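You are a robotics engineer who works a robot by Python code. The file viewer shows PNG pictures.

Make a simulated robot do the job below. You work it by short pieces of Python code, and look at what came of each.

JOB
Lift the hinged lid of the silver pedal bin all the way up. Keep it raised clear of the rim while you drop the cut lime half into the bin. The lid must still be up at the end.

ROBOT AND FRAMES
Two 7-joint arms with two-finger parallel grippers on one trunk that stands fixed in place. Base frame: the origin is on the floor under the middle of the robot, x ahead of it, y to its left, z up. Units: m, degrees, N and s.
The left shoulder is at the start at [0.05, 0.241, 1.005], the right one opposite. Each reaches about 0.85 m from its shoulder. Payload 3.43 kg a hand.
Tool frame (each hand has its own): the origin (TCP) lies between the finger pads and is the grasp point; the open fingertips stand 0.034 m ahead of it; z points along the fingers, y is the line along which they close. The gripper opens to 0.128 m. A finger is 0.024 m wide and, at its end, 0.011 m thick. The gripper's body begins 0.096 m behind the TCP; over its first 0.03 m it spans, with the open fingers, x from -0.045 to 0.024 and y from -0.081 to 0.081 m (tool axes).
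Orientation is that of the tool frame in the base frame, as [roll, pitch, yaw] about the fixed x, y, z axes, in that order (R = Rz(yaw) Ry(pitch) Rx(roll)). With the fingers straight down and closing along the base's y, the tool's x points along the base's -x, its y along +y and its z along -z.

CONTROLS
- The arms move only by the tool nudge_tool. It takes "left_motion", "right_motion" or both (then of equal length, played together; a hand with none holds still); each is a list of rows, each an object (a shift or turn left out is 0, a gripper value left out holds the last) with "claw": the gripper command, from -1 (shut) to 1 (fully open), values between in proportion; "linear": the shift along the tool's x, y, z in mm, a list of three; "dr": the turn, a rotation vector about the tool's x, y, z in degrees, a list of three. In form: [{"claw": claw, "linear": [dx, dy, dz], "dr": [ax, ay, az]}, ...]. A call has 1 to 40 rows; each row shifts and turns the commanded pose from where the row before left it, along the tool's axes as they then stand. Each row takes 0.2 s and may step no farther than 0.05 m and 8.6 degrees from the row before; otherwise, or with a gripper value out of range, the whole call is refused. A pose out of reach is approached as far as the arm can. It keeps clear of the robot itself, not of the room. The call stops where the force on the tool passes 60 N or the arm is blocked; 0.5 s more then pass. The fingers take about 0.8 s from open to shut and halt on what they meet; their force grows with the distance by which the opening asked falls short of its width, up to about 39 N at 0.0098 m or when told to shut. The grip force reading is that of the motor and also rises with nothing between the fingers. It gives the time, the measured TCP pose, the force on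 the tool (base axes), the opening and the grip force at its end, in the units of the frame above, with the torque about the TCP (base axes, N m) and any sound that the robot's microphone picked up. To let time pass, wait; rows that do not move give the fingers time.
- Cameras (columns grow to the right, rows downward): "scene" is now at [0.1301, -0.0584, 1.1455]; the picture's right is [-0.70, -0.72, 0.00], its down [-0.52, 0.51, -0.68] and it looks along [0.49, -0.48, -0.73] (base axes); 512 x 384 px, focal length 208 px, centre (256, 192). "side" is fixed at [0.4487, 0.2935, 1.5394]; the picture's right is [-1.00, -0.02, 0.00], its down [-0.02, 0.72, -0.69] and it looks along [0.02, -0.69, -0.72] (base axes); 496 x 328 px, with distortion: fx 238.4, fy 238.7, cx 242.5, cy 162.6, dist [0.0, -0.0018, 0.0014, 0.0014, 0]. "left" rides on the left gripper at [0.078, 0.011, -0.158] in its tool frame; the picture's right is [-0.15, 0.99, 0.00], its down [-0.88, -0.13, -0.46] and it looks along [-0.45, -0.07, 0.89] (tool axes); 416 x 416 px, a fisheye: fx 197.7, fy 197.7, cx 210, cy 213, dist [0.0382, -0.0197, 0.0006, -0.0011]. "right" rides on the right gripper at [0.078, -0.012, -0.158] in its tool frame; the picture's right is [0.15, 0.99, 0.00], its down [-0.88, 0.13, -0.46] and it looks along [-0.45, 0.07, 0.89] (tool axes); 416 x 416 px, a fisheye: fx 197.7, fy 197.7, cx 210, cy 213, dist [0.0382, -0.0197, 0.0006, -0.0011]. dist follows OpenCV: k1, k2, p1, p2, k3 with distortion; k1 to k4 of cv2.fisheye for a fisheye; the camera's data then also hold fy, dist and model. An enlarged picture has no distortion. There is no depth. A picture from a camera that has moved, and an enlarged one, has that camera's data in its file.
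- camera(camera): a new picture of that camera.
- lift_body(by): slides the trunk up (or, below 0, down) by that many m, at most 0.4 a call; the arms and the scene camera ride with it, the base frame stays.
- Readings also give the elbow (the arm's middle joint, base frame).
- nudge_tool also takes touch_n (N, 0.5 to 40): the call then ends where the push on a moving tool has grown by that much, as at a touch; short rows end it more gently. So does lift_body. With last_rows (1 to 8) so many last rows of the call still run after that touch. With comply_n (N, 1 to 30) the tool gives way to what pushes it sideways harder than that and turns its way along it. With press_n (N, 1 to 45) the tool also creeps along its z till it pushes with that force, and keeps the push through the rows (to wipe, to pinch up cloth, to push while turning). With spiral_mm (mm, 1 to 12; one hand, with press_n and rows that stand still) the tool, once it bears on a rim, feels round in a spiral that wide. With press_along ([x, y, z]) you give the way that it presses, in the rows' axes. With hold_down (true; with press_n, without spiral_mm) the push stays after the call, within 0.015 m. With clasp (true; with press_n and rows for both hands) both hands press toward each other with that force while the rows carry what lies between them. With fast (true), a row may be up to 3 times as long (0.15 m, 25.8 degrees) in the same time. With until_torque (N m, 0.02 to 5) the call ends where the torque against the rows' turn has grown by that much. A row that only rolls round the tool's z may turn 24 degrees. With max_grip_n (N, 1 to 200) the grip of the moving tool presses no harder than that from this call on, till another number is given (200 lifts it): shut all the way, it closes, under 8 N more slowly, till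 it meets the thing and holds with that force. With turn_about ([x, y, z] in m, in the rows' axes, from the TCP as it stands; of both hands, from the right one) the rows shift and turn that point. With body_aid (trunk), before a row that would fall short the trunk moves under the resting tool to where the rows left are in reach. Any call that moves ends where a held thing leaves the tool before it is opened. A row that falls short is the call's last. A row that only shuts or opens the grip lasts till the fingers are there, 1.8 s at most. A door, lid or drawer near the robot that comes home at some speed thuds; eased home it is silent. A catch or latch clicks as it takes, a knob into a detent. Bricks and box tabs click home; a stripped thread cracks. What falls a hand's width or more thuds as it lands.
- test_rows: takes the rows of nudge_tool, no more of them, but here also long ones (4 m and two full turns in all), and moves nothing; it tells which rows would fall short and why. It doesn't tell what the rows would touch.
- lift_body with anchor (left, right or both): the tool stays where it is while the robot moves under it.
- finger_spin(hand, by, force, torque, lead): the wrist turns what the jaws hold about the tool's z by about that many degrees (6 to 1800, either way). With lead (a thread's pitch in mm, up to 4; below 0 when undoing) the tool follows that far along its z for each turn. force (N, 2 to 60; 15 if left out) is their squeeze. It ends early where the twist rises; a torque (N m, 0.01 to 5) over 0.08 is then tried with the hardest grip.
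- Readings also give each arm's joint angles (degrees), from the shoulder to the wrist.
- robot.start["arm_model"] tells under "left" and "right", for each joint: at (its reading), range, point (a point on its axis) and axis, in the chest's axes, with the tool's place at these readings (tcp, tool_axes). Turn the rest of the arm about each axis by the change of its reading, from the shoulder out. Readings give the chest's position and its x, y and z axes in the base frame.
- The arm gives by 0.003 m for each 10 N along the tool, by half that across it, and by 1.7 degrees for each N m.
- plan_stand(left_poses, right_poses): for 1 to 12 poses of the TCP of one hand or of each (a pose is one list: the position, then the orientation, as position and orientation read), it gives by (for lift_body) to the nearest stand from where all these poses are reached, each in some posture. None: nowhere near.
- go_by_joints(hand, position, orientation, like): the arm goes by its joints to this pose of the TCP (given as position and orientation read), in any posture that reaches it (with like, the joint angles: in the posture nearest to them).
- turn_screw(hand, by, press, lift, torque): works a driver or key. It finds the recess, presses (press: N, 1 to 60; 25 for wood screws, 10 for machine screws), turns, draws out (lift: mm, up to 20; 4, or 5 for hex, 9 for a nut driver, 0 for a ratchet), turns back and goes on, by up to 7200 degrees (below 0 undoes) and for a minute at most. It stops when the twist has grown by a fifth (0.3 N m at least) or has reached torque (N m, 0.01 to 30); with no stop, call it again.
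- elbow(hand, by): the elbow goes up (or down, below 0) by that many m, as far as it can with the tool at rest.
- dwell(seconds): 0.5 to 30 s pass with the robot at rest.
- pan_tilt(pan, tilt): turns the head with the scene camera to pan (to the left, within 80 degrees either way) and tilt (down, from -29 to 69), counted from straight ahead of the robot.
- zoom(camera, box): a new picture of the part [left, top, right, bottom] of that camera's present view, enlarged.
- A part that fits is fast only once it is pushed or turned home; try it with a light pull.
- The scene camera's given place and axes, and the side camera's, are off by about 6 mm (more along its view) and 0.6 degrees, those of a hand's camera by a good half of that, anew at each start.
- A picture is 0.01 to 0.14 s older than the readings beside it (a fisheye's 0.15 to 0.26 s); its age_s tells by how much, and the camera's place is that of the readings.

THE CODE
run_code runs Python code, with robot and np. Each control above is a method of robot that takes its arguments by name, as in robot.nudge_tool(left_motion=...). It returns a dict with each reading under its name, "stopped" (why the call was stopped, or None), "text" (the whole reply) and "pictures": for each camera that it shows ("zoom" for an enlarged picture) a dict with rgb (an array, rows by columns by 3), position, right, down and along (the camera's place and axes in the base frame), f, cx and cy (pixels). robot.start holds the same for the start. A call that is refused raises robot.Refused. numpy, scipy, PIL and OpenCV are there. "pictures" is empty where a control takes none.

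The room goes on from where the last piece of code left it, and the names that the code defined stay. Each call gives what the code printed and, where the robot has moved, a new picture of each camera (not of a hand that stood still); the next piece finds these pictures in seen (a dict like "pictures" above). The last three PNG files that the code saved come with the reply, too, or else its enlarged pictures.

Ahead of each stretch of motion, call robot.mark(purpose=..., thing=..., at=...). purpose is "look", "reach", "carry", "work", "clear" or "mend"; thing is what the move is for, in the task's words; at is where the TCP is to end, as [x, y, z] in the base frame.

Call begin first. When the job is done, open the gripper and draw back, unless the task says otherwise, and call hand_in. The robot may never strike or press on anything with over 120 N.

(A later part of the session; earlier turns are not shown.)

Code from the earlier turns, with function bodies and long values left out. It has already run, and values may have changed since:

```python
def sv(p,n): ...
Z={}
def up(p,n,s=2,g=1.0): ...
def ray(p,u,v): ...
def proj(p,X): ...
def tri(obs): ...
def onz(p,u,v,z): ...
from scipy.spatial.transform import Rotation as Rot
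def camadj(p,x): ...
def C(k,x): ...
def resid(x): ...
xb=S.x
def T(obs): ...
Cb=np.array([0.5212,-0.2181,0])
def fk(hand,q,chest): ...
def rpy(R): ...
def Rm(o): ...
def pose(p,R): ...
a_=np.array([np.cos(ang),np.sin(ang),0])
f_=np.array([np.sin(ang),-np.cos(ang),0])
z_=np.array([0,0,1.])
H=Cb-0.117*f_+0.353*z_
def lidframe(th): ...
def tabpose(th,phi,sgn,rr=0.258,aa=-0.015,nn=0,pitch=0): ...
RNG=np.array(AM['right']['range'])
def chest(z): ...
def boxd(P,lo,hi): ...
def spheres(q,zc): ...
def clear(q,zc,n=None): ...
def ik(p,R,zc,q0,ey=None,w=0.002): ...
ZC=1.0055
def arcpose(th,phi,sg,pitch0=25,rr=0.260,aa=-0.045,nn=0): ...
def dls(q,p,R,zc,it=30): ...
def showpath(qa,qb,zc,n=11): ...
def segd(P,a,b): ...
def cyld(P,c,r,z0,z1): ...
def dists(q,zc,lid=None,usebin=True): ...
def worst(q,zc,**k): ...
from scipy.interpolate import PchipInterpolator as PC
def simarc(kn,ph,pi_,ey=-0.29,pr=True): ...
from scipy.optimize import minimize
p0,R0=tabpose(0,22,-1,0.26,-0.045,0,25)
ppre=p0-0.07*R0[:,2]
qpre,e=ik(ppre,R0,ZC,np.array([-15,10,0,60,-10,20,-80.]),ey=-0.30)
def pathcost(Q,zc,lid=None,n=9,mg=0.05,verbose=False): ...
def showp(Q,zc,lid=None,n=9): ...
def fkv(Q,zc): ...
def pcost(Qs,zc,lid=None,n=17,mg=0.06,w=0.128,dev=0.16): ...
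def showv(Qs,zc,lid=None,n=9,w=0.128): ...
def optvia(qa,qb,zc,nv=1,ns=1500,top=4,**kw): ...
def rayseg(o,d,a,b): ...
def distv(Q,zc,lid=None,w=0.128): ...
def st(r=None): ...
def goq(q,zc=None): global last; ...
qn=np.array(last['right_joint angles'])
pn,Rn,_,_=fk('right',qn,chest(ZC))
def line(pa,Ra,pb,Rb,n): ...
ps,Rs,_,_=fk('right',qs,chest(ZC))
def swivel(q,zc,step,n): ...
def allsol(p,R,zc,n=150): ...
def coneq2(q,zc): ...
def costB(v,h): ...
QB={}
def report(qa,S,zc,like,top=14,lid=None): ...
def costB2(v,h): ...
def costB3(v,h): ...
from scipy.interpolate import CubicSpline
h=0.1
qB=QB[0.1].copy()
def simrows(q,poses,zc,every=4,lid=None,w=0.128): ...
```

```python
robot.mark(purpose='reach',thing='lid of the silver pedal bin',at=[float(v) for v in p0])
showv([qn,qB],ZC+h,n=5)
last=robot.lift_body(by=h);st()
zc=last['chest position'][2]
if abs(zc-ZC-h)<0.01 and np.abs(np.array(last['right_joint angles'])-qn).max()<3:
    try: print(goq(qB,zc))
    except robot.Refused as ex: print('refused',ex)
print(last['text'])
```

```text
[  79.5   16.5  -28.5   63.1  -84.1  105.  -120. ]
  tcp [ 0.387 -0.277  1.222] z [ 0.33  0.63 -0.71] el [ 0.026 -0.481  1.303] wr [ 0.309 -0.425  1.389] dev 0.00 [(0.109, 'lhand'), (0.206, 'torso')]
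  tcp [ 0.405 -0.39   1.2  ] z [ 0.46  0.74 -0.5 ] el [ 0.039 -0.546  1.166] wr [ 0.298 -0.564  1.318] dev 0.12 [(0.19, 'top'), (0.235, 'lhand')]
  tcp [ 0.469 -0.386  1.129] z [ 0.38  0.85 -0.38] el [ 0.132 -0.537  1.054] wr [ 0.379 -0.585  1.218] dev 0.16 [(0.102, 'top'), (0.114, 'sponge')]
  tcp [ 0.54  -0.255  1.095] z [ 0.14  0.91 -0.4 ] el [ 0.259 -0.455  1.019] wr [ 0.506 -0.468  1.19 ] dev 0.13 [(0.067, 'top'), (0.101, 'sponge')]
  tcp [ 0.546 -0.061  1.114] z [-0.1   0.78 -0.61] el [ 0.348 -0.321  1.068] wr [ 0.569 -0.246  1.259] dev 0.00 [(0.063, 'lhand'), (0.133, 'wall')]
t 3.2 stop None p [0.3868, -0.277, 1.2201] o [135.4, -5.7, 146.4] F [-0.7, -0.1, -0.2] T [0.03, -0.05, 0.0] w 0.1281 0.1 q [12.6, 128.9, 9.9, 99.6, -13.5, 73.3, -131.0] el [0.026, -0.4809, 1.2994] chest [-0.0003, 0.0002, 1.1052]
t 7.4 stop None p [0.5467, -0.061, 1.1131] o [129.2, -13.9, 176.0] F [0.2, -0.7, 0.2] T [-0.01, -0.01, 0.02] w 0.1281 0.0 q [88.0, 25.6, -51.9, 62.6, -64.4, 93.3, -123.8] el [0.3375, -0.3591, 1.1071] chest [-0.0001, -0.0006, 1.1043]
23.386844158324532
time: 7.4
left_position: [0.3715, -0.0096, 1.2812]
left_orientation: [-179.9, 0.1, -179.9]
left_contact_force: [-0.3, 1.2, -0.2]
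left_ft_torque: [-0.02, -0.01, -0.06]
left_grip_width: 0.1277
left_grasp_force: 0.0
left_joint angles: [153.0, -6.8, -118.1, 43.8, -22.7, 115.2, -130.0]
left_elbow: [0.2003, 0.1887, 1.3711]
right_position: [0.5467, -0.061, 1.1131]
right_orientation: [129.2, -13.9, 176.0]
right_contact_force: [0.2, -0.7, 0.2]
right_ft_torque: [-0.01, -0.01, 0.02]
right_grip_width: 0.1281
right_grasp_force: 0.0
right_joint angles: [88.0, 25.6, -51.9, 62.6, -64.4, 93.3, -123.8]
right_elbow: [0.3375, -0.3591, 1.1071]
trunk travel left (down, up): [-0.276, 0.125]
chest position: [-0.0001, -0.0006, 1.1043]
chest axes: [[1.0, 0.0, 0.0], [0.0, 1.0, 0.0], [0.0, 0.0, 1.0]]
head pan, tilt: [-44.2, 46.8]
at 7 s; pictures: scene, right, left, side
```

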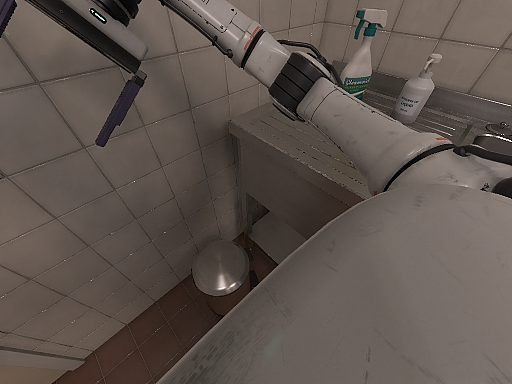

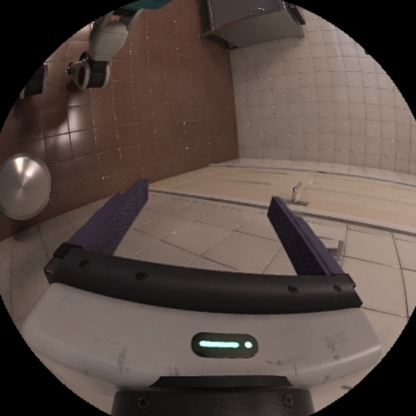

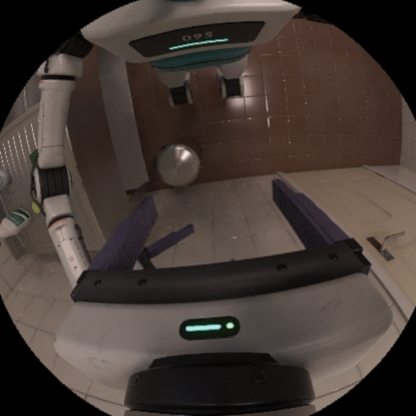

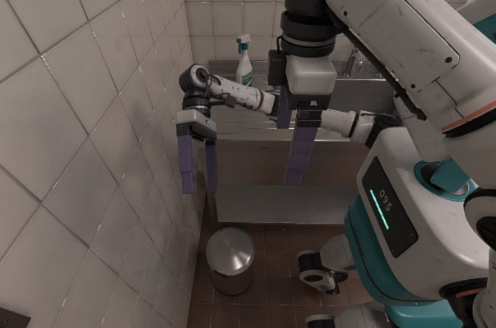

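```python
def cur(): return np.array(last['right_position']),Rm(last['right_orientation'])
def torows(poses,claw=None,start=None):
    p,R=start or cur();rows=[]
    for i,(pp,RR) in enumerate(poses):
        r={'linear':[float(v) for v in R.T@(pp-p)*1000],'dr':[float(v) for v in Rot.from_matrix(R.T@RR).as_rotvec(degrees=True)]}
        if claw is not None:
            c=claw[i] if hasattr(claw,'__len__') else claw
            if c is not None:r['claw']=float(c)
        rows.append(r);p,R=pp,RR
    return rows
def mx(rows): return round(max(np.linalg.norm(r['linear']) for r in rows),1),round(max(np.linalg.norm(r['dr']) for r in rows),1)
def cw(w): return w/0.064-1
q1_=np.array(last['right_joint angles']);zc=last['chest position'][2]
for qm in ([32,10,-22,62,-60,62,-105],[32,10,-22,62,-45,62,-105],[32,12,-28,62,-40,62,-105]):
    cs=CubicSpline([0,.5,1],[q1_,np.array(qm),qpre]);print(qm)
    PS=[fk('right',cs(s),chest(zc))[:2] for s in np.linspace(0,1,29)[1:]]
    q=simrows(q1_,PS[:14],zc);q=simrows(q,[(p-[0,0,zc-ZC],R) for p,R in PS[14:]],ZC)
    rows=torows(PS);print(mx(rows),robot.test_rows(right_motion=rows)['text'])
```

```text
[32, 10, -22, 62, -60, 62, -105]
   3 [  75.   22.  -51.   62.  -61.   81. -122.] 0.0 [ 0.558 -0.008  1.039] [-0.14  0.9  -0.42] el [ 0.336 -0.344  1.039] [(0.105, 'lhand'), (0.107, 'wall')]
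   7 [  60.   20.  -47.   62.  -54.   70. -119.] 0.0 [0.565 0.022 0.975] [-0.08  0.98 -0.16] el [ 0.314 -0.333  0.969] [(0.082, 'top'), (0.096, 'wall')]
   11 [  45.   18.  -42.   62.  -46.   60. -115.] 0.0 [0.574 0.02  0.909] [0.1  0.99 0.07] el [ 0.271 -0.327  0.903] [(0.069, 'top'), (0.094, 'apron')]
   13 [  37.   18.  -39.   62.  -41.   55. -112.] 0.0 [0.578 0.004 0.87 ] [0.24 0.96 0.16] el [ 0.242 -0.325  0.874] [(0.071, 'top'), (0.088, 'apron')]
   3 [  20.   17.  -31.   62.  -29.   46. -106.] 0.0 [ 0.576 -0.056  0.675] [0.57 0.8  0.2 ] el [ 0.17  -0.323  0.731] [(0.088, 'apron'), (0.094, 'wall')]
   7 [  4.  16. -21.  62. -16.  37. -97.] 0.0 [ 0.538 -0.153  0.557] [0.85 0.53 0.05] el [ 0.088 -0.322  0.708] [(0.089, 'apron'), (0.093, 'bin')]
   11 [-12.  16. -10.  62.  -2.  28. -86.] 0.0 [ 0.44  -0.274  0.434] [ 0.95  0.19 -0.25] el [ 0.005 -0.322  0.709] [(-0.021, 'bin'), (0.089, 'apron')]
   13 [-20.  16.  -5.  62.   5.  23. -79.] 0.0 [ 0.366 -0.338  0.383] [ 0.91  0.03 -0.42] el [-0.034 -0.323  0.718] [(0.06, 'bin'), (0.085, 'apron')]
(np.float64(56.0), np.float64(10.0)) every row is in reach
[32, 10, -22, 62, -45, 62, -105]
   3 [  74.   21.  -48.   62.  -56.   83. -122.] 0.0 [ 0.542 -0.001  1.064] [-0.21  0.93 -0.31] el [ 0.336 -0.34   1.034] [(0.095, 'lhand'), (0.113, 'wall')]
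   7 [  58.   18.  -43.   62.  -46.   73. -119.] 0.0 [0.55  0.023 1.022] [-0.15  0.99  0.03] el [ 0.312 -0.326  0.961] [(0.084, 'top'), (0.101, 'wall')]
   11 [  43.   16.  -37.   62.  -36.   63. -114.] 0.0 [0.572 0.009 0.963] [0.09 0.95 0.3 ] el [ 0.267 -0.318  0.895] [(0.078, 'top'), (0.099, 'wall')]
   13 [  35.   16.  -34.   62.  -31.   58. -111.] 0.0 [ 0.583 -0.012  0.922] [0.26 0.89 0.38] el [ 0.237 -0.315  0.868] [(0.081, 'top'), (0.083, 'wall')]
   3 [  19.   15.  -27.   62.  -20.   48. -104.] 0.0 [ 0.588 -0.079  0.712] [0.62 0.7  0.35] el [ 0.166 -0.314  0.727] [(0.084, 'wall'), (0.097, 'apron')]
   7 [  3.  15. -19.  62.  -9.  39. -96.] 0.0 [ 0.547 -0.172  0.573] [0.89 0.45 0.12] el [ 0.087 -0.317  0.706] [(0.094, 'apron'), (0.099, 'bin')]
   11 [-12.  16. -11.  62.   2.  29. -87.] 0.0 [ 0.442 -0.281  0.438] [ 0.96  0.16 -0.24] el [ 0.006 -0.323  0.709] [(-0.02, 'bin'), (0.088, 'apron')]
   13 [-20.  16.  -6.  62.   8.  24. -81.] 0.0 [ 0.366 -0.338  0.383] [ 0.91  0.03 -0.42] el [-0.033 -0.327  0.718] [(0.06, 'bin'), (0.083, 'apron')]
(np.float64(55.5), np.float64(8.7)) every row is in reach
[32, 12, -28, 62, -40, 62, -105]
   3 [  73.   21.  -48.   62.  -55.   84. -121.] 0.0 [ 0.537 -0.002  1.052] [-0.23  0.92 -0.32] el [ 0.335 -0.341  1.029] [(0.102, 'lhand'), (0.113, 'wall')]
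   7 [  57.   18.  -44.   62.  -46.   74. -117.] 0.0 [0.538 0.026 1.004] [-0.19  0.98  0.02] el [ 0.309 -0.326  0.955] [(0.082, 'top'), (0.107, 'wall')]
   11 [  42.   16.  -39.   62.  -36.   64. -112.] 0.0 [0.555 0.018 0.947] [0.05 0.96 0.29] el [ 0.263 -0.317  0.891] [(0.079, 'top'), (0.1, 'apron')]
   13 [  34.   16.  -36.   62.  -30.   59. -109.] 0.0 [0.565 0.001 0.908] [0.22 0.9  0.37] el [ 0.234 -0.315  0.865] [(0.081, 'top'), (0.097, 'apron')]
   3 [  19.   15.  -29.   62.  -20.   49. -102.] 0.0 [ 0.574 -0.062  0.704] [0.59 0.73 0.35] el [ 0.165 -0.314  0.726] [(0.097, 'apron'), (0.098, 'torso')]
   7 [  3.  15. -21.  62.  -9.  39. -95.] 0.0 [ 0.54  -0.156  0.571] [0.87 0.48 0.12] el [ 0.087 -0.317  0.706] [(0.094, 'apron'), (0.096, 'bin')]
   11 [-12.  16. -12.  62.   3.  29. -86.] 0.0 [ 0.441 -0.274  0.437] [ 0.95  0.18 -0.24] el [ 0.006 -0.324  0.709] [(-0.022, 'bin'), (0.087, 'apron')]
   13 [-20.  16.  -6.  62.   9.  24. -82.] 0.0 [ 0.366 -0.338  0.383] [ 0.91  0.03 -0.42] el [-0.033 -0.328  0.719] [(0.06, 'bin'), (0.083, 'apron')]
(np.float64(57.2), np.float64(8.7)) every row is in reach
at 7 s; pictures: scene, side
```

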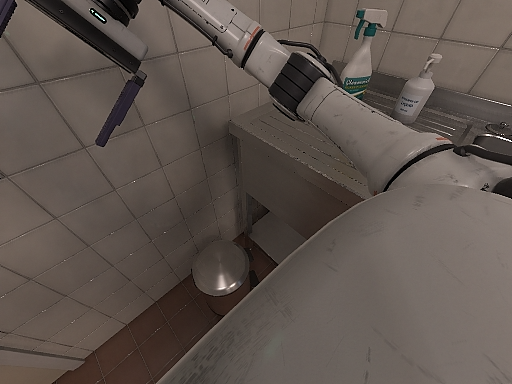

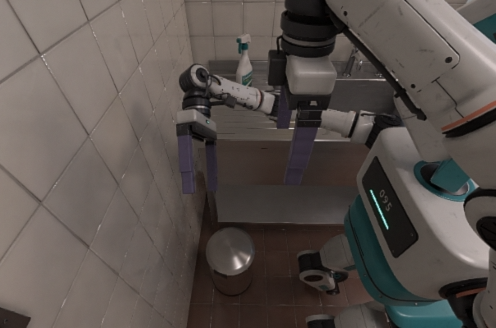

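```python
from scipy.spatial.transform import RotationSpline
def mkR(z,yh):
    z=np.array(z,float);z/=np.linalg.norm(z);y=np.array(yh,float);y-=z*(y@z);y/=np.linalg.norm(y);return np.c_[np.cross(y,z),y,z]
def spl(keys,dl=0.04,da=6.5,ease=True):
    P=np.array([k[0] for k in keys]);Rr=Rot.from_matrix([k[1] for k in keys])
    t=np.r_[0,np.cumsum(np.hypot(np.linalg.norm(np.diff(P,axis=0),axis=1)/dl,np.degrees((Rr[:-1].inv()*Rr[1:]).magnitude())/da))]
    cp=CubicSpline(t,P,bc_type='natural');cr=RotationSpline(t,Rr);u=np.linspace(0,t[-1],400);Ru=cr(u)
    s=np.r_[0,np.cumsum(np.maximum(np.linalg.norm(np.diff(cp(u),axis=0),axis=1)/dl,np.degrees((Ru[:-1].inv()*Ru[1:]).magnitude())/da))]
    n=int(np.ceil(s[-1]+(1 if ease else 0)));w=np.ones(n)
    if ease:w[0]=w[-1]=0.5
    uu=np.interp(np.cumsum(w)/w.sum()*s[-1],s,u);return [(cp(x),cr(x).as_matrix()) for x in uu]
def wk(W,z,yh,dz=0):
    R=mkR(z,yh);return np.array(W)+0.236*R[:,2]+[0,0,dz],R
pc,Rc=cur();print(Rc,R0);dz=zc-ZC
K1=wk([0.50,-0.24,0.80],[0.3,0.9,-0.28],[0.1,-0.35,-0.93],dz)
PA=spl([(pc,Rc),K1])
PB=spl([(K1[0]-[0,0,dz],K1[1]),wk([0.27,-0.29,0.60],[0.8,0.5,-0.3],[-0.25,-0.2,-0.95]),(ppre,R0)])
q=simrows(q1_,PA,zc,3,w=0.08);q=simrows(q,PB,ZC,2,w=0.045)
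print(mx(torows(PA)),len(PA),len(PB))
```

```text
[[-0.968  0.23  -0.097]
 [ 0.068  0.618  0.784]
 [ 0.24   0.752 -0.614]] [[ 0.03  -0.422  0.906]
 [-1.    -0.013  0.027]
 [ 0.    -0.906 -0.423]]
   2 [  84.   26.  -52.   63.  -62.   90. -113.] 0.0 [ 0.549 -0.058  1.086] [-0.13  0.82 -0.56] el [ 0.334 -0.366  1.086] [(0.072, 'lhand'), (0.115, 'wall')]
   5 [ 78.  28. -53.  64. -58.  86. -99.] 0.0 [ 0.552 -0.053  1.054] [-0.14  0.87 -0.48] el [ 0.328 -0.372  1.06 ] [(0.094, 'lhand'), (0.1, 'wall')]
   8 [ 73.  29. -54.  66. -55.  80. -86.] 0.0 [ 0.555 -0.049  1.021] [-0.12  0.91 -0.41] el [ 0.319 -0.38   1.034] [(0.094, 'wall'), (0.098, 'top')]
   11 [ 67.  31. -55.  68. -52.  73. -73.] 0.0 [ 0.558 -0.045  0.989] [-0.08  0.94 -0.34] el [ 0.307 -0.388  1.01 ] [(0.073, 'top'), (0.095, 'wall')]
   14 [ 62.  33. -56.  71. -50.  66. -59.] 0.0 [ 0.561 -0.041  0.956] [-0.01  0.96 -0.28] el [ 0.294 -0.396  0.989] [(0.051, 'top'), (0.102, 'apron')]
   17 [ 58.  35. -58.  74. -48.  57. -46.] 0.0 [ 0.563 -0.037  0.924] [ 0.07  0.97 -0.25] el [ 0.28  -0.404  0.973] [(0.033, 'top'), (0.084, 'apron')]
   20 [ 55.  36. -61.  76. -46.  49. -31.] 0.0 [ 0.566 -0.033  0.891] [ 0.16  0.96 -0.24] el [ 0.269 -0.409  0.961] [(0.02, 'top'), (0.071, 'apron')]
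   23 [ 53.  37. -65.  78. -45.  40. -16.] 0.0 [ 0.569 -0.029  0.859] [ 0.24  0.94 -0.25] el [ 0.262 -0.413  0.955] [(0.013, 'top'), (0.064, 'apron')]
   26 [ 53.  37. -70.  80. -45.  32.  -2.] 0.0 [ 0.572 -0.025  0.832] [ 0.3   0.91 -0.28] el [ 0.261 -0.414  0.954] [(0.012, 'top'), (0.063, 'apron')]
   1 [ 42.  42. -68.  87. -44.  20.  -5.] 0.0 [ 0.548 -0.054  0.687] [ 0.44  0.85 -0.28] el [ 0.218 -0.437  0.832] [(-0.031, 'top'), (-0.026, 'apron')]
   3 [ 22.  44. -56.  92. -41.  10. -14.] 0.0 [ 0.515 -0.093  0.626] [ 0.6   0.75 -0.27] el [ 0.15  -0.444  0.792] [(-0.033, 'apron'), (-0.006, 'top')]
   5 [  0.  37. -37.  92. -40.   8. -25.] 0.0 [ 0.483 -0.137  0.567] [ 0.74  0.61 -0.29] el [ 0.068 -0.418  0.751] [(-0.007, 'apron'), (0.028, 'top')]
   7 [-14.  26. -20.  87. -41.  12. -34.] 0.0 [ 0.451 -0.186  0.513] [ 0.83  0.46 -0.31] el [ 0.001 -0.371  0.727] [(0.04, 'apron'), (0.07, 'top')]
   9 [-20.  16.  -7.  81. -40.  17. -42.] 0.0 [ 0.42  -0.239  0.464] [ 0.89  0.3  -0.35] el [-0.035 -0.324  0.718] [(0.043, 'bin'), (0.087, 'apron')]
   11 [-21.   9.   5.  71. -38.  22. -49.] 0.0 [ 0.389 -0.295  0.417] [ 0.91  0.15 -0.39] el [-0.043 -0.289  0.713] [(0.022, 'bin'), (0.056, 'thigh')]
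   13 [-19.   5.  13.  62. -36.  26. -54.] 0.0 [ 0.366 -0.338  0.383] [ 0.91  0.03 -0.42] el [-0.033 -0.274  0.708] [(0.039, 'thigh'), (0.05, 'bin')]
(np.float64(10.9), np.float64(6.3)) 27 14
at 7 s; pictures: none, as the robot has not moved
```

```python
def jk(q,zc): return fk('right',np.array(q,float),chest(zc))[:2]
K1=jk([34,13,-25,64,-55,60,-106],zc)
PA=spl([(pc,Rc),jk([61,19,-38,63,-60,76,-115],zc),K1])
PB=spl([(K1[0]-[0,0,dz],K1[1]),jk([8,13,-14,73,-42,42,-92],ZC),jk([-15,13,-3,76,-28,27,-76],ZC),(ppre,R0)])
qA=simrows(q1_,PA,zc,3,w=0.08);q=simrows(qA,PB,ZC,2,w=0.045)
print(mx(torows(PA)),len(PA),len(PB),robot.test_rows(right_motion=torows(PA))['text'])
```

```text
2 [  78.   24.  -49.   63.  -60.   84. -120.] 0.0 [ 0.556 -0.03   1.077] [-0.13  0.89 -0.43] el [ 0.336 -0.356  1.059] [(0.084, 'lhand'), (0.111, 'wall')]
   5 [  66.   22.  -46.   63.  -54.   75. -118.] 0.0 [ 0.567 -0.002  1.031] [-0.1   0.97 -0.2 ] el [ 0.323 -0.346  1.   ] [(0.091, 'top'), (0.094, 'wall')]
   8 [  54.   21.  -43.   64.  -49.   66. -115.] 0.0 [0.575 0.007 0.98 ] [ 0.  1. -0.] el [ 0.298 -0.341  0.945] [(0.064, 'top'), (0.092, 'wall')]
   11 [  43.   20.  -40.   65.  -43.   58. -113.] 0.0 [0.581 0.001 0.925] [0.16 0.98 0.13] el [ 0.263 -0.337  0.899] [(0.059, 'top'), (0.083, 'apron')]
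   13 [  38.   19.  -38.   64.  -40.   54. -112.] 0.0 [ 0.584 -0.005  0.896] [0.25 0.95 0.18] el [ 0.245 -0.332  0.88 ] [(0.064, 'top'), (0.082, 'apron')]
   1 [  32.   20.  -36.   66.  -37.   51. -110.] 0.0 [ 0.583 -0.023  0.775] [0.34 0.92 0.22] el [ 0.221 -0.336  0.764] [(0.075, 'apron'), (0.083, 'top')]
   3 [  25.   20.  -32.   68.  -32.   47. -108.] 0.0 [ 0.58  -0.047  0.744] [0.46 0.85 0.24] el [ 0.19  -0.339  0.746] [(0.072, 'apron'), (0.086, 'top')]
   5 [  18.   20.  -29.   70.  -28.   42. -105.] 0.0 [ 0.574 -0.073  0.713] [0.58 0.78 0.24] el [ 0.158 -0.34   0.731] [(0.071, 'apron'), (0.09, 'top')]
   7 [  11.   20.  -26.   73.  -24.   38. -103.] 0.0 [ 0.564 -0.101  0.679] [0.69 0.69 0.21] el [ 0.125 -0.341  0.721] [(0.07, 'apron'), (0.093, 'top')]
   9 [   4.   21.  -22.   75.  -19.   34. -100.] 0.0 [ 0.548 -0.134  0.641] [0.79 0.6  0.15] el [ 0.09  -0.343  0.715] [(0.068, 'apron'), (0.093, 'top')]
   11 [ -3.  21. -19.  77. -15.  30. -97.] 0.0 [ 0.526 -0.171  0.601] [0.86 0.5  0.06] el [ 0.055 -0.345  0.713] [(0.066, 'apron'), (0.092, 'top')]
   13 [ -9.  20. -15.  78. -11.  27. -94.] 0.0 [ 0.498 -0.21   0.557] [ 0.92  0.4  -0.04] el [ 0.023 -0.345  0.714] [(0.066, 'apron'), (0.092, 'top')]
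   15 [-14.  19. -12.  76.  -7.  25. -90.] 0.0 [ 0.466 -0.247  0.511] [ 0.95  0.29 -0.14] el [-0.003 -0.341  0.716] [(0.07, 'apron'), (0.09, 'bin')]
   17 [-18.  18.  -8.  72.  -2.  24. -87.] 0.0 [ 0.431 -0.282  0.464] [ 0.95  0.19 -0.24] el [-0.022 -0.333  0.717] [(0.046, 'bin'), (0.07, 'apron')]
   19 [-20.  16.  -6.  67.   2.  24. -83.] 0.0 [ 0.394 -0.315  0.418] [ 0.94  0.09 -0.34] el [-0.032 -0.325  0.718] [(0.029, 'bin'), (0.083, 'apron')]
   21 [-20.  16.  -5.  62.   5.  23. -79.] 0.0 [ 0.366 -0.338  0.383] [ 0.91  0.03 -0.42] el [-0.034 -0.323  0.718] [(0.05, 'bin'), (0.085, 'apron')]
(np.float64(19.4), np.float64(6.4)) 14 22 every row is in reach
at 7 s; pictures: scene, side
```

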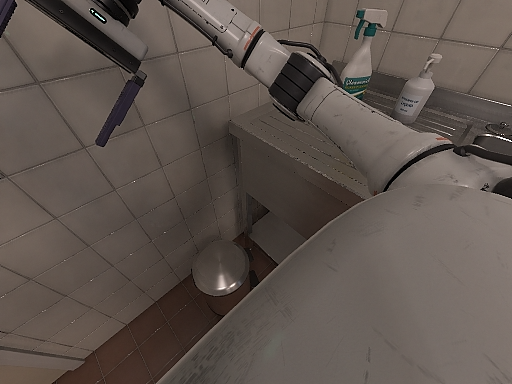

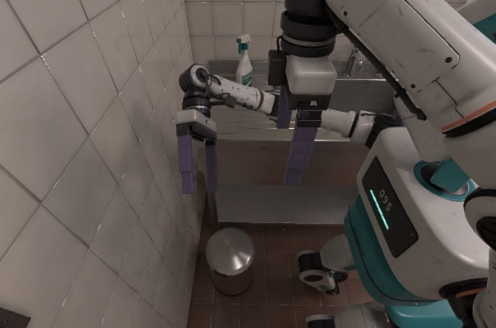

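```python
def run(poses,claw=None,start=None,**k):
    global last
    last=robot.nudge_tool(right_motion=torows(poses,claw,start),**k);st();return last
robot.mark(purpose='reach',thing='lid of the silver pedal bin',at=[float(v) for v in p0])
run(PA,[cw(w) for w in np.interp(np.arange(len(PA)),[0,9],[0.12,0.045])])
print('pred',qA.round(1))
if last['stopped'] is None and last['right_elbow'][1]>-0.365:
    last=robot.lift_body(by=float(ZC-last['chest position'][2]));st()
```

```text
t 10.7 stop None p [0.5836, -0.0049, 0.897] o [47.3, -74.6, -153.0] F [0.2, 0.4, 0.0] T [0.01, 0.01, 0.02] w 0.0454 0.0 q [37.3, 19.3, -37.3, 64.7, -40.7, 54.2, -111.3] el [0.2406, -0.3331, 0.8771] chest [-0.0001, -0.0006, 1.1043]
pred [  38.    19.2  -38.1   64.   -39.9   54.5 -112. ]
t 12.4 stop None p [0.5824, -0.0056, 0.7978] o [48.1, -74.4, -153.9] F [0.0, -0.4, 0.2] T [0.03, 0.0, 0.03] w 0.0454 0.1 q [37.8, 20.1, -38.8, 65.1, -39.1, 53.5, -111.9] el [0.2402, -0.3357, 0.7829] chest [-0.0002, 0.0001, 1.0049]
at 12 s; pictures: scene, right, left, side
```

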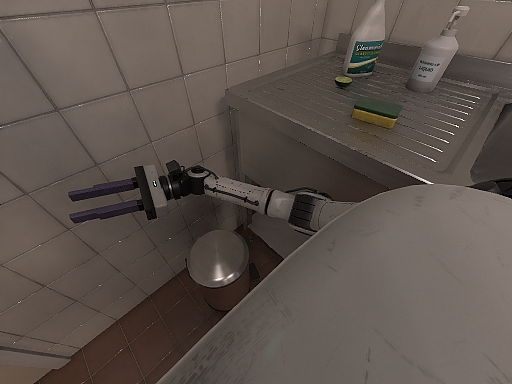

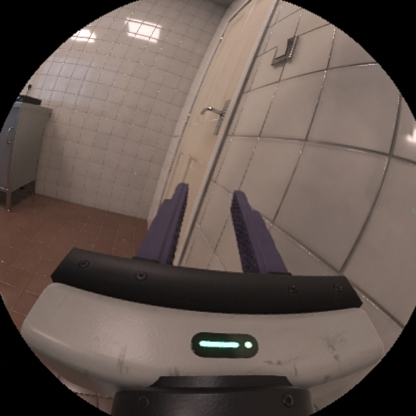

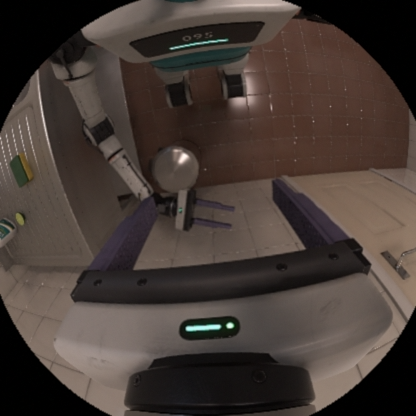

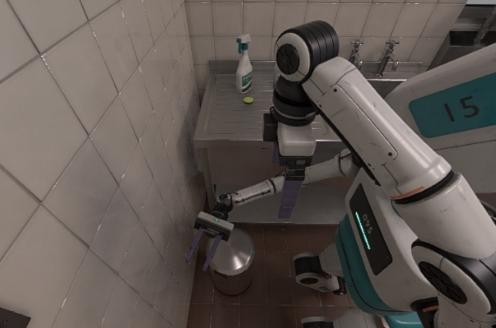

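```python
qc=lambda:np.array(last['right_joint angles'])
PB=spl([cur(),jk([8,13,-14,73,-42,42,-92],ZC),jk([-15,13,-3,76,-28,27,-76],ZC),(ppre,R0)],da=7.5)
q=simrows(qc(),PB,ZC,3,w=0.045)
run(PB)
Z['r_tab2']=robot.zoom(camera='right',box=[140,130,290,280])['pictures']['zoom']
Z['s_tab2']=robot.zoom(camera='scene',box=[220,220,300,300])['pictures']['zoom']
Z['l_tab2']=robot.zoom(camera='left',box=[115,120,185,190])['pictures']['zoom']
for k in ['r_tab2','s_tab2','l_tab2']: up(Z[k],k+'.png',2,0.6)
```

```text
2 [  27.   21.  -34.   68.  -32.   47. -109.] 0.0 [ 0.579 -0.041  0.753] [0.43 0.87 0.24] el [ 0.198 -0.341  0.751] [(0.07, 'apron'), (0.083, 'top')]
   5 [  15.   21.  -28.   72.  -25.   40. -105.] 0.0 [ 0.57  -0.086  0.696] [0.64 0.73 0.23] el [ 0.142 -0.342  0.726] [(0.069, 'apron'), (0.09, 'top')]
   8 [   3.   21.  -22.   76.  -17.   32. -100.] 0.0 [ 0.544 -0.143  0.632] [0.81 0.57 0.13] el [ 0.082 -0.346  0.714] [(0.065, 'apron'), (0.092, 'top')]
   11 [ -9.  21. -16.  77. -10.  27. -94.] 0.0 [ 0.498 -0.21   0.556] [ 0.92  0.4  -0.04] el [ 0.024 -0.347  0.714] [(0.064, 'apron'), (0.091, 'top')]
   14 [-17.  18. -10.  74.  -2.  24. -89.] 0.0 [ 0.44  -0.273  0.477] [ 0.95  0.22 -0.21] el [-0.017 -0.337  0.717] [(0.059, 'bin'), (0.07, 'apron')]
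   17 [-20.  16.  -6.  64.   5.  24. -82.] 0.0 [ 0.377 -0.329  0.396] [ 0.92  0.05 -0.39] el [-0.033 -0.325  0.718] [(0.042, 'bin'), (0.086, 'apron')]
   18 [-20.  16.  -5.  62.   6.  23. -80.] 0.0 [ 0.366 -0.338  0.383] [ 0.91  0.03 -0.42] el [-0.033 -0.325  0.718] [(0.05, 'bin'), (0.084, 'apron')]
t 16.8 stop None p [0.366, -0.3381, 0.3834] o [-114.9, -0.1, -88.2] F [-0.2, 0.9, 0.1] T [0.0, 0.05, 0.04] w 0.0454 0.1 q [-20.1, 15.5, -4.7, 62.3, 4.8, 23.5, -79.4] el [-0.0366, -0.3209, 0.7189] chest [-0.0001, 0.0001, 1.005]
at 17 s; pictures: scene, right, side, r_tab2.png, s_tab2.png, l_tab2.png
```

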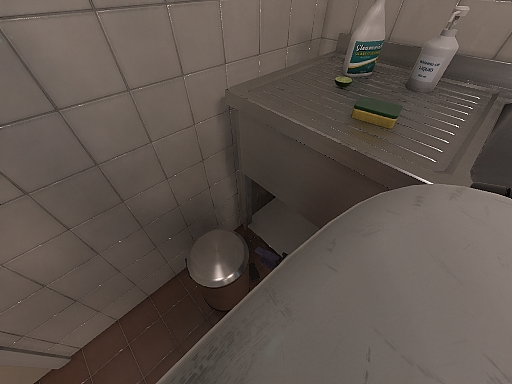

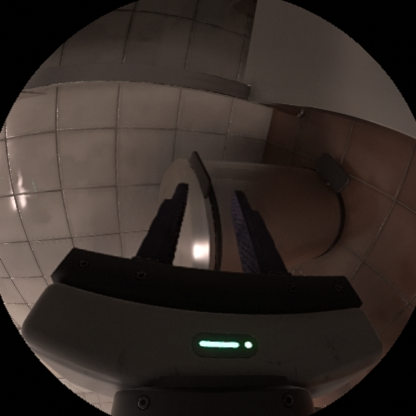

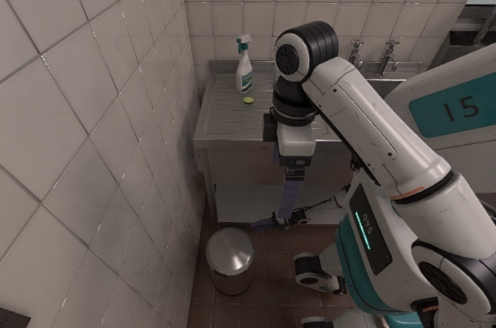

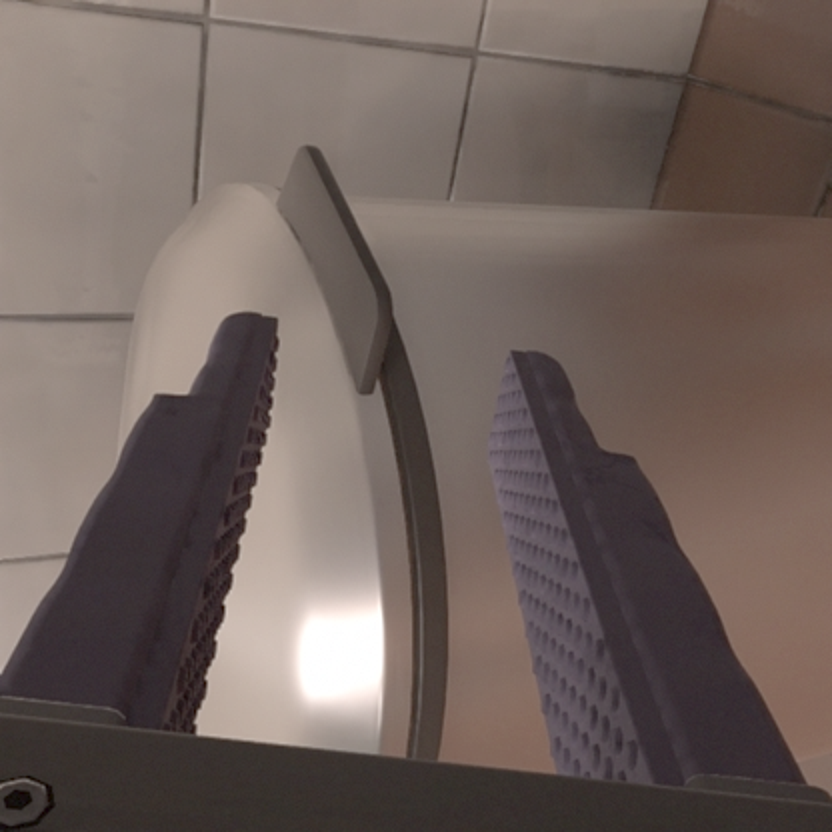

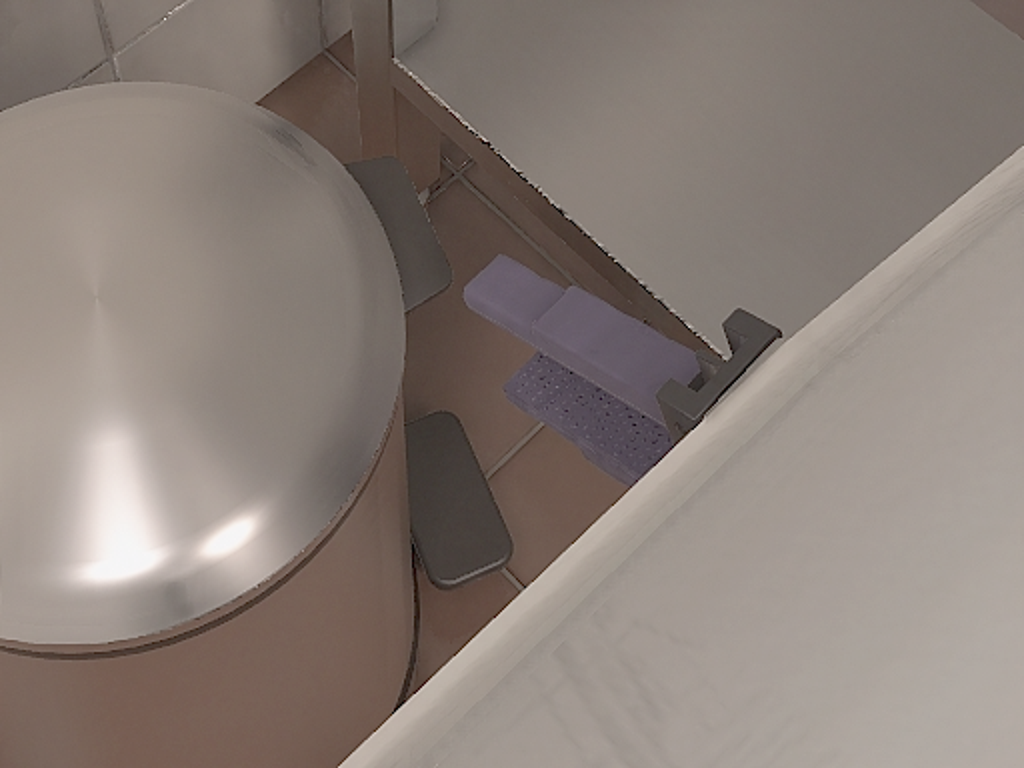

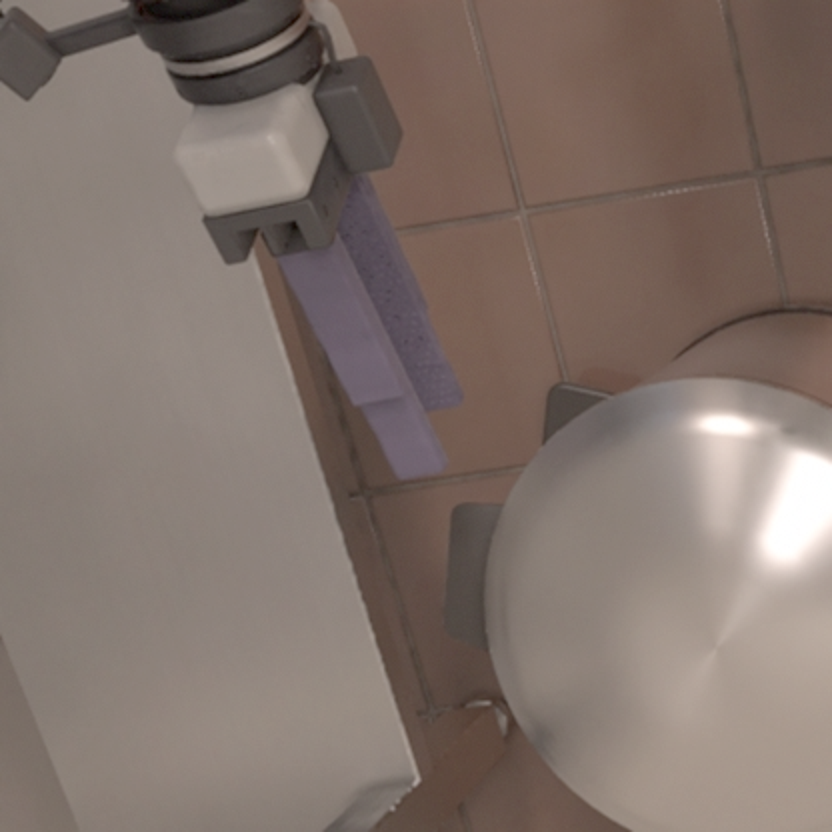

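```python
pc,Rc=cur();w=last['right_grip_width']
tipU=[pc+Rc@[s*0.012,-w/2,0.034] for s in (1,-1)];tipL=[pc+Rc@[s*0.012,w/2,0.034] for s in (1,-1)];tipUt=[pc+Rc@[s*0.012,-w/2-0.011,0.034] for s in (1,-1)]
def Ch(k):
    x=xb[18:24];Rd=cur()[1]@Rs.T;return camadj(Z[k],np.r_[Rd@x[:3],Rd@x[3:]])
for k,c in (('r raw',Z['r_tab2']),('r adj',Ch('r_tab2')),('s',C('s_tab2',xb)),('l',C('l_tab2',xb))):
    print(k,'U',[(2*proj(c,X)).round(0) for X in tipU],'Ut',[(2*proj(c,X)).round(0) for X in tipUt],'L',[(2*proj(c,X)).round(0) for X in tipL],'tab',[(2*proj(c,X)).round(0) for X in (xb[31:34],xb[34:37],[0.4417,-0.3159,0.3543],xb[28:31])])
def loc(X): return np.array([(X-H)@a_,(X-H)@f_,(X-H)@z_])
np.set_printoptions(precision=4)
for n,o in {'tab+':((303,144),(396,156),(443,632)),'tab-':((381,298),(456,279),(453,503)),'root-':((361,392),(406,313),(503,504))}.items():
    X,r=tri([(c,u[0]/2,u[1]/2) for c,u in zip((Ch('r_tab2'),C('s_tab2',xb),C('l_tab2',xb)),o)]);print(n,X,r,loc(X))
for u in ((400,199),(600,205),(820,215)):
    o,d=ray(Ch('r_tab2'),u[0]/2,u[1]/2);d2=d[:2]/np.linalg.norm(d[:2]);v=(Cb-o)[:2];print('body radius',abs(v[0]*d2[1]-v[1]*d2[0]))
```

```text
r raw U [array([291., 313.]), array([279., 420.])] Ut [array([236., 306.]), array([228., 413.])] L [array([510., 344.]), array([488., 447.])] tab [array([302., 136.]), array([386., 294.]), array([358., 380.]), array([139., 538.])]
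r adj U [array([281., 321.]), array([270., 427.])] Ut [array([227., 313.]), array([218., 420.])] L [array([502., 352.]), array([480., 455.])] tab [array([296., 139.]), array([380., 299.]), array([351., 385.]), array([133., 540.])]
s U [array([523., 277.]), array([482., 316.])] Ut [array([515., 258.]), array([474., 297.])] L [array([555., 353.]), array([515., 392.])] tab [array([399., 156.]), array([457., 282.]), array([408., 313.]), array([ 98., 298.])]
l U [array([397., 460.]), array([445., 450.])] Ut [array([394., 473.]), array([442., 464.])] L [array([411., 406.]), array([457., 397.])] tab [array([445., 637.]), array([455., 508.]), array([504., 508.]), array([719., 653.])]
tab+ [ 0.4995 -0.3641  0.3532] [0.0011 0.0022 0.0019] [0.0303 0.2614 0.0002]
tab- [ 0.4374 -0.3415  0.3526] [0.0005 0.002  0.0018] [-0.0358  0.2618 -0.0004]
root- [ 0.4408 -0.3155  0.3527] [0.0014 0.002  0.0014] [-0.0417  0.2362 -0.0003]
body radius 0.12082850012916774
body radius 0.12243447910606475
body radius 0.12315581040214404
at 17 s; pictures: none, as the robot has not moved
```

```python
np.set_printoptions(precision=3)
HR,HZ=0.122,0.350
def hookpose(th,phi,pit,w,gap=0,at=-0.010,rt=0.131,HR=None,HZ=None):
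    HR=HR or globals()['HR'];HZ=HZ or globals()['HZ']
    r,n=lidframe(th);R=tabpose(th,phi,-1,pitch=pit)[1];Hh=Cb-HR*f_+HZ*z_
    nt=(0.349-HZ)-gap-max(0,np.tan(np.radians(pit)))*0.027
    A=Hh+at*a_+(rt+HR)*r+nt*n
    return A-R@np.array([-0.012,w/2,0.034]),R
fw=lambda th:float(np.interp(th,[0,6,24],[0.03,0.03,0.014]))
def design(kn,ph,pi_):
    fph=PC(kn,ph);fpi=PC(kn,pi_);return lambda th,**k:hookpose(th,float(fph(th)),float(fpi(th)),fw(th),**k)
for ph,pi_ in (([12,22,28,40,50],[22,0,0,-6,-12]),([12,22,25,35,50],[22,2,0,-6,-12]),([12,25,32,42,55],[22,2,0,-6,-12])):
    arc=design([0,22,50,85,115],ph,pi_);pin,Rin=arc(0,gap=0.005)
    PI=spl([cur(),(pin-0.03*Rin[:,2],Rin),(pin,Rin)],dl=0.012,da=4)
    print(ph,pi_,pin,len(PI));q=simrows(qc(),PI,ZC,99,w=0.03)
    AR=[arc(t) for t in np.arange(0,113,4)];q=simrows(q,AR,ZC,3,w=0.014)
    print(robot.test_rows(right_motion=torows(PI+AR,cw(0.03)))['text'])
```

```text
[12, 22, 28, 40, 50] [22, 0, 0, -6, -12] [ 0.439 -0.346  0.36 ] 8
   7 [ -2.   7.   3.  39.   6.  30. -87.] 0.0 [ 0.439 -0.346  0.36 ] [ 0.92 -0.13 -0.37] el [ 0.058 -0.278  0.697] [(0.019, 'bin'), (0.062, 'thigh')]
   2 [ -7.   7.   3.  45.   3.  38. -92.] 0.0 [ 0.436 -0.343  0.402] [ 0.97 -0.1  -0.22] el [ 0.035 -0.282  0.698] [(0.021, 'bin'), (0.057, 'thigh')]
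   5 [-12.  10.   2.  58.  -1.  37. -98.] 0.0 [ 0.439 -0.332  0.452] [ 0.99 -0.   -0.13] el [ 0.004 -0.294  0.703] [(0.051, 'bin'), (0.061, 'thigh')]
   8 [ -20.    9.    2.   82.   -6.   16. -105.] 0.0 [ 0.449 -0.309  0.502] [ 0.98  0.01 -0.22] el [-0.037 -0.292  0.711] [(0.058, 'thigh'), (0.061, 'apron')]
   11 [ -22.    7.   -0.   98.  -12.   -4. -112.] 0.0 [ 0.463 -0.276  0.548] [ 0.95 -0.01 -0.31] el [-0.048 -0.277  0.713] [(0.045, 'thigh'), (0.075, 'torso')]
   14 [ -19.    4.   -6.  109.  -19.  -25. -119.] 0.0 [ 0.479 -0.235  0.586] [ 0.91 -0.04 -0.41] el [-0.033 -0.262  0.707] [(0.028, 'thigh'), (0.066, 'torso')]
   17 [ -12.    1.  -14.  112.  -24.  -44. -128.] 0.0 [ 0.499 -0.188  0.613] [ 0.86 -0.06 -0.5 ] el [ 0.005 -0.245  0.698] [(0.014, 'thigh'), (0.055, 'torso')]
   20 [  -2.   -4.  -21.  109.  -29.  -59. -135.] 0.0 [ 0.52  -0.137  0.63 ] [ 0.8  -0.09 -0.59] el [ 0.056 -0.212  0.696] [(0.009, 'thigh'), (0.032, 'torso')]
   23 [   8.  -12.  -26.   98.  -36.  -71. -140.] 0.0 [ 0.542 -0.083  0.635] [ 0.72 -0.16 -0.67] el [ 0.11  -0.169  0.71 ] [(-0.004, 'torso'), (0.031, 'thigh')]
   26 [  19.  -20.  -28.   79.  -41.  -78. -139.] 0.0 [ 0.564 -0.03   0.628] [ 0.63 -0.24 -0.73] el [ 0.163 -0.125  0.74 ] [(-0.026, 'torso'), (0.084, 'thigh')]
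   28 [  31.  -23.  -32.   60.  -38.  -82. -133.] 0.002 [0.578 0.005 0.616] [ 0.57 -0.31 -0.76] el [ 0.211 -0.111  0.774] [(-0.011, 'torso'), (0.143, 'thigh')]
every row is in reach
[12, 22, 25, 35, 50] [22, 2, 0, -6, -12] [ 0.439 -0.346  0.36 ] 8
   7 [ -2.   7.   3.  39.   6.  30. -87.] 0.0 [ 0.439 -0.346  0.36 ] [ 0.92 -0.13 -0.37] el [ 0.058 -0.278  0.697] [(0.019, 'bin'), (0.062, 'thigh')]
   2 [ -8.   7.   3.  48.   3.  35. -92.] 0.0 [ 0.437 -0.343  0.402] [ 0.96 -0.09 -0.25] el [ 0.03  -0.283  0.698] [(0.021, 'bin'), (0.056, 'thigh')]
   5 [-14.   9.   2.  62.  -1.  32. -98.] 0.0 [ 0.44  -0.332  0.452] [ 0.99 -0.01 -0.17] el [-0.003 -0.294  0.704] [(0.05, 'bin'), (0.059, 'thigh')]
   8 [ -20.    7.    3.   83.   -6.   15. -106.] 0.0 [ 0.449 -0.309  0.502] [ 0.97 -0.01 -0.23] el [-0.038 -0.282  0.71 ] [(0.048, 'thigh'), (0.066, 'apron')]
   11 [ -22.    2.    2.   98.  -13.   -2. -115.] 0.0 [ 0.462 -0.275  0.547] [ 0.96 -0.04 -0.29] el [-0.049 -0.254  0.711] [(0.023, 'thigh'), (0.061, 'torso')]
   14 [ -20.   -3.   -3.  107.  -22.  -18. -123.] 0.0 [ 0.478 -0.233  0.584] [ 0.93 -0.07 -0.36] el [-0.04  -0.226  0.708] [(-0.004, 'thigh'), (0.042, 'torso')]
   17 [ -15.   -7.  -10.  110.  -29.  -34. -131.] 0.0 [ 0.497 -0.186  0.611] [ 0.9  -0.09 -0.43] el [-0.013 -0.203  0.704] [(-0.026, 'thigh'), (0.024, 'torso')]
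   20 [  -8.  -12.  -16.  108.  -37.  -48. -139.] 0.0 [ 0.517 -0.136  0.628] [ 0.84 -0.12 -0.52] el [ 0.028 -0.171  0.704] [(-0.031, 'thigh'), (-0.001, 'torso')]
   23 [   2.  -20.  -20.   98.  -45.  -60. -144.] 0.0 [ 0.539 -0.082  0.633] [ 0.77 -0.17 -0.61] el [ 0.077 -0.131  0.717] [(-0.034, 'torso'), (0.002, 'thigh')]
   26 [  16.  -23.  -25.   80.  -47.  -73. -141.] 0.0 [ 0.562 -0.029  0.627] [ 0.67 -0.25 -0.7 ] el [ 0.145 -0.113  0.739] [(-0.042, 'torso'), (0.07, 'thigh')]
   28 [  31.  -23.  -32.   60.  -39.  -81. -133.] 0.002 [0.578 0.005 0.616] [ 0.58 -0.31 -0.75] el [ 0.208 -0.111  0.772] [(-0.012, 'torso'), (0.14, 'thigh')]
right hand would fall short: row 37 (row 37: the arm would meet the robot's body; short by 0.004 m and 1.0 degrees; another posture of the arm reaches the last pose; with body_aid the robot looks for a place from which the rows are in reach)
[12, 25, 32, 42, 55] [22, 2, 0, -6, -12] [ 0.439 -0.346  0.36 ] 8
   7 [ -2.   7.   3.  39.   6.  30. -87.] 0.0 [ 0.439 -0.346  0.36 ] [ 0.92 -0.13 -0.37] el [ 0.058 -0.278  0.697] [(0.019, 'bin'), (0.062, 'thigh')]
   2 [ -8.   8.   2.  48.   3.  35. -91.] 0.0 [ 0.437 -0.344  0.402] [ 0.97 -0.08 -0.25] el [ 0.03  -0.288  0.699] [(0.021, 'bin'), (0.061, 'thigh')]
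   5 [-14.  12.  -0.  62.  -2.  32. -95.] 0.0 [ 0.44  -0.333  0.453] [ 0.98  0.03 -0.18] el [-0.003 -0.308  0.707] [(0.05, 'bin'), (0.059, 'apron')]
   8 [ -21.   14.   -1.   84.   -6.   12. -100.] 0.0 [ 0.45  -0.311  0.503] [ 0.96  0.06 -0.26] el [-0.037 -0.315  0.716] [(0.053, 'apron'), (0.082, 'thigh')]
   11 [ -22.   14.   -4.  100.  -12.   -9. -106.] 0.0 [ 0.464 -0.278  0.549] [ 0.93  0.04 -0.36] el [-0.043 -0.314  0.718] [(0.081, 'thigh'), (0.096, 'apron')]
   14 [ -17.   14.  -11.  110.  -16.  -30. -112.] 0.0 [ 0.481 -0.236  0.587] [ 0.89  0.01 -0.45] el [-0.021 -0.312  0.711] [(0.077, 'thigh'), (0.095, 'torso')]
   17 [  -8.   11.  -19.  113.  -19.  -50. -120.] 0.0 [ 0.5   -0.189  0.614] [ 0.84 -0.03 -0.54] el [ 0.024 -0.292  0.7  ] [(0.063, 'thigh'), (0.084, 'torso')]
   20 [   2.    4.  -26.  109.  -24.  -66. -128.] 0.0 [ 0.521 -0.137  0.631] [ 0.78 -0.08 -0.62] el [ 0.08  -0.253  0.696] [(0.052, 'thigh'), (0.061, 'torso')]
   23 [  13.   -5.  -32.   98.  -28.  -78. -133.] 0.0 [ 0.543 -0.084  0.636] [ 0.7  -0.15 -0.7 ] el [ 0.137 -0.204  0.71 ] [(0.026, 'torso'), (0.065, 'thigh')]
   26 [  25.  -15.  -34.   77.  -31.  -84. -135.] 0.0 [ 0.566 -0.03   0.629] [ 0.59 -0.24 -0.77] el [ 0.192 -0.15   0.745] [(0.005, 'torso'), (0.112, 'thigh')]
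   28 [  36.  -23.  -33.   56.  -31.  -85. -132.] 0.0 [0.581 0.004 0.617] [ 0.51 -0.31 -0.8 ] el [ 0.228 -0.112  0.787] [(-0.004, 'torso'), (0.143, 'wall')]
every row is in reach
at 17 s; pictures: scene, side
```

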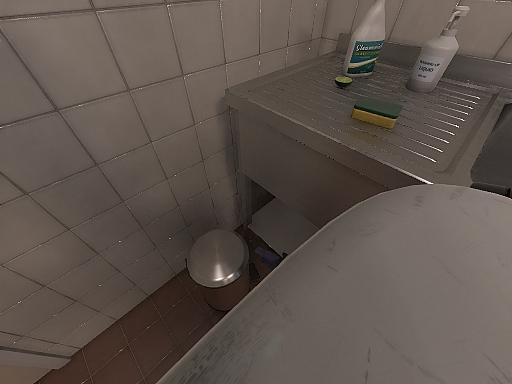

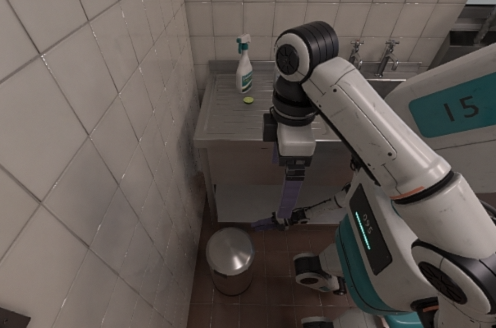

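```python
robot.mark(purpose='reach',thing='lid of the silver pedal bin',at=[float(v) for v in pin])
run(PI,cw(0.03),touch_n=6)
Z['r_tab3']=robot.zoom(camera='right',box=[160,140,270,250])['pictures']['zoom']
Z['s_tab3']=robot.zoom(camera='scene',box=[225,225,285,275])['pictures']['zoom']
Z['l_tab3']=robot.zoom(camera='left',box=[125,135,175,185])['pictures']['zoom']
for k in ['r_tab3','s_tab3','l_tab3']: up(Z[k],k+'.png',2,0.6)
```

```text
t 20.3 stop None p [0.4411, -0.3445, 0.3589] o [-112.2, 0.2, -98.2] F [0.8, 0.1, 0.9] T [-0.04, -0.02, 0.0] w 0.0302 0.0 q [-1.7, 6.5, 2.9, 38.4, 5.2, 30.4, -86.1] el [0.0617, -0.2762, 0.6992] chest [-0.0001, 0.0001, 1.005]
at 20 s; pictures: scene, right, side, r_tab3.png, s_tab3.png, l_tab3.png
```

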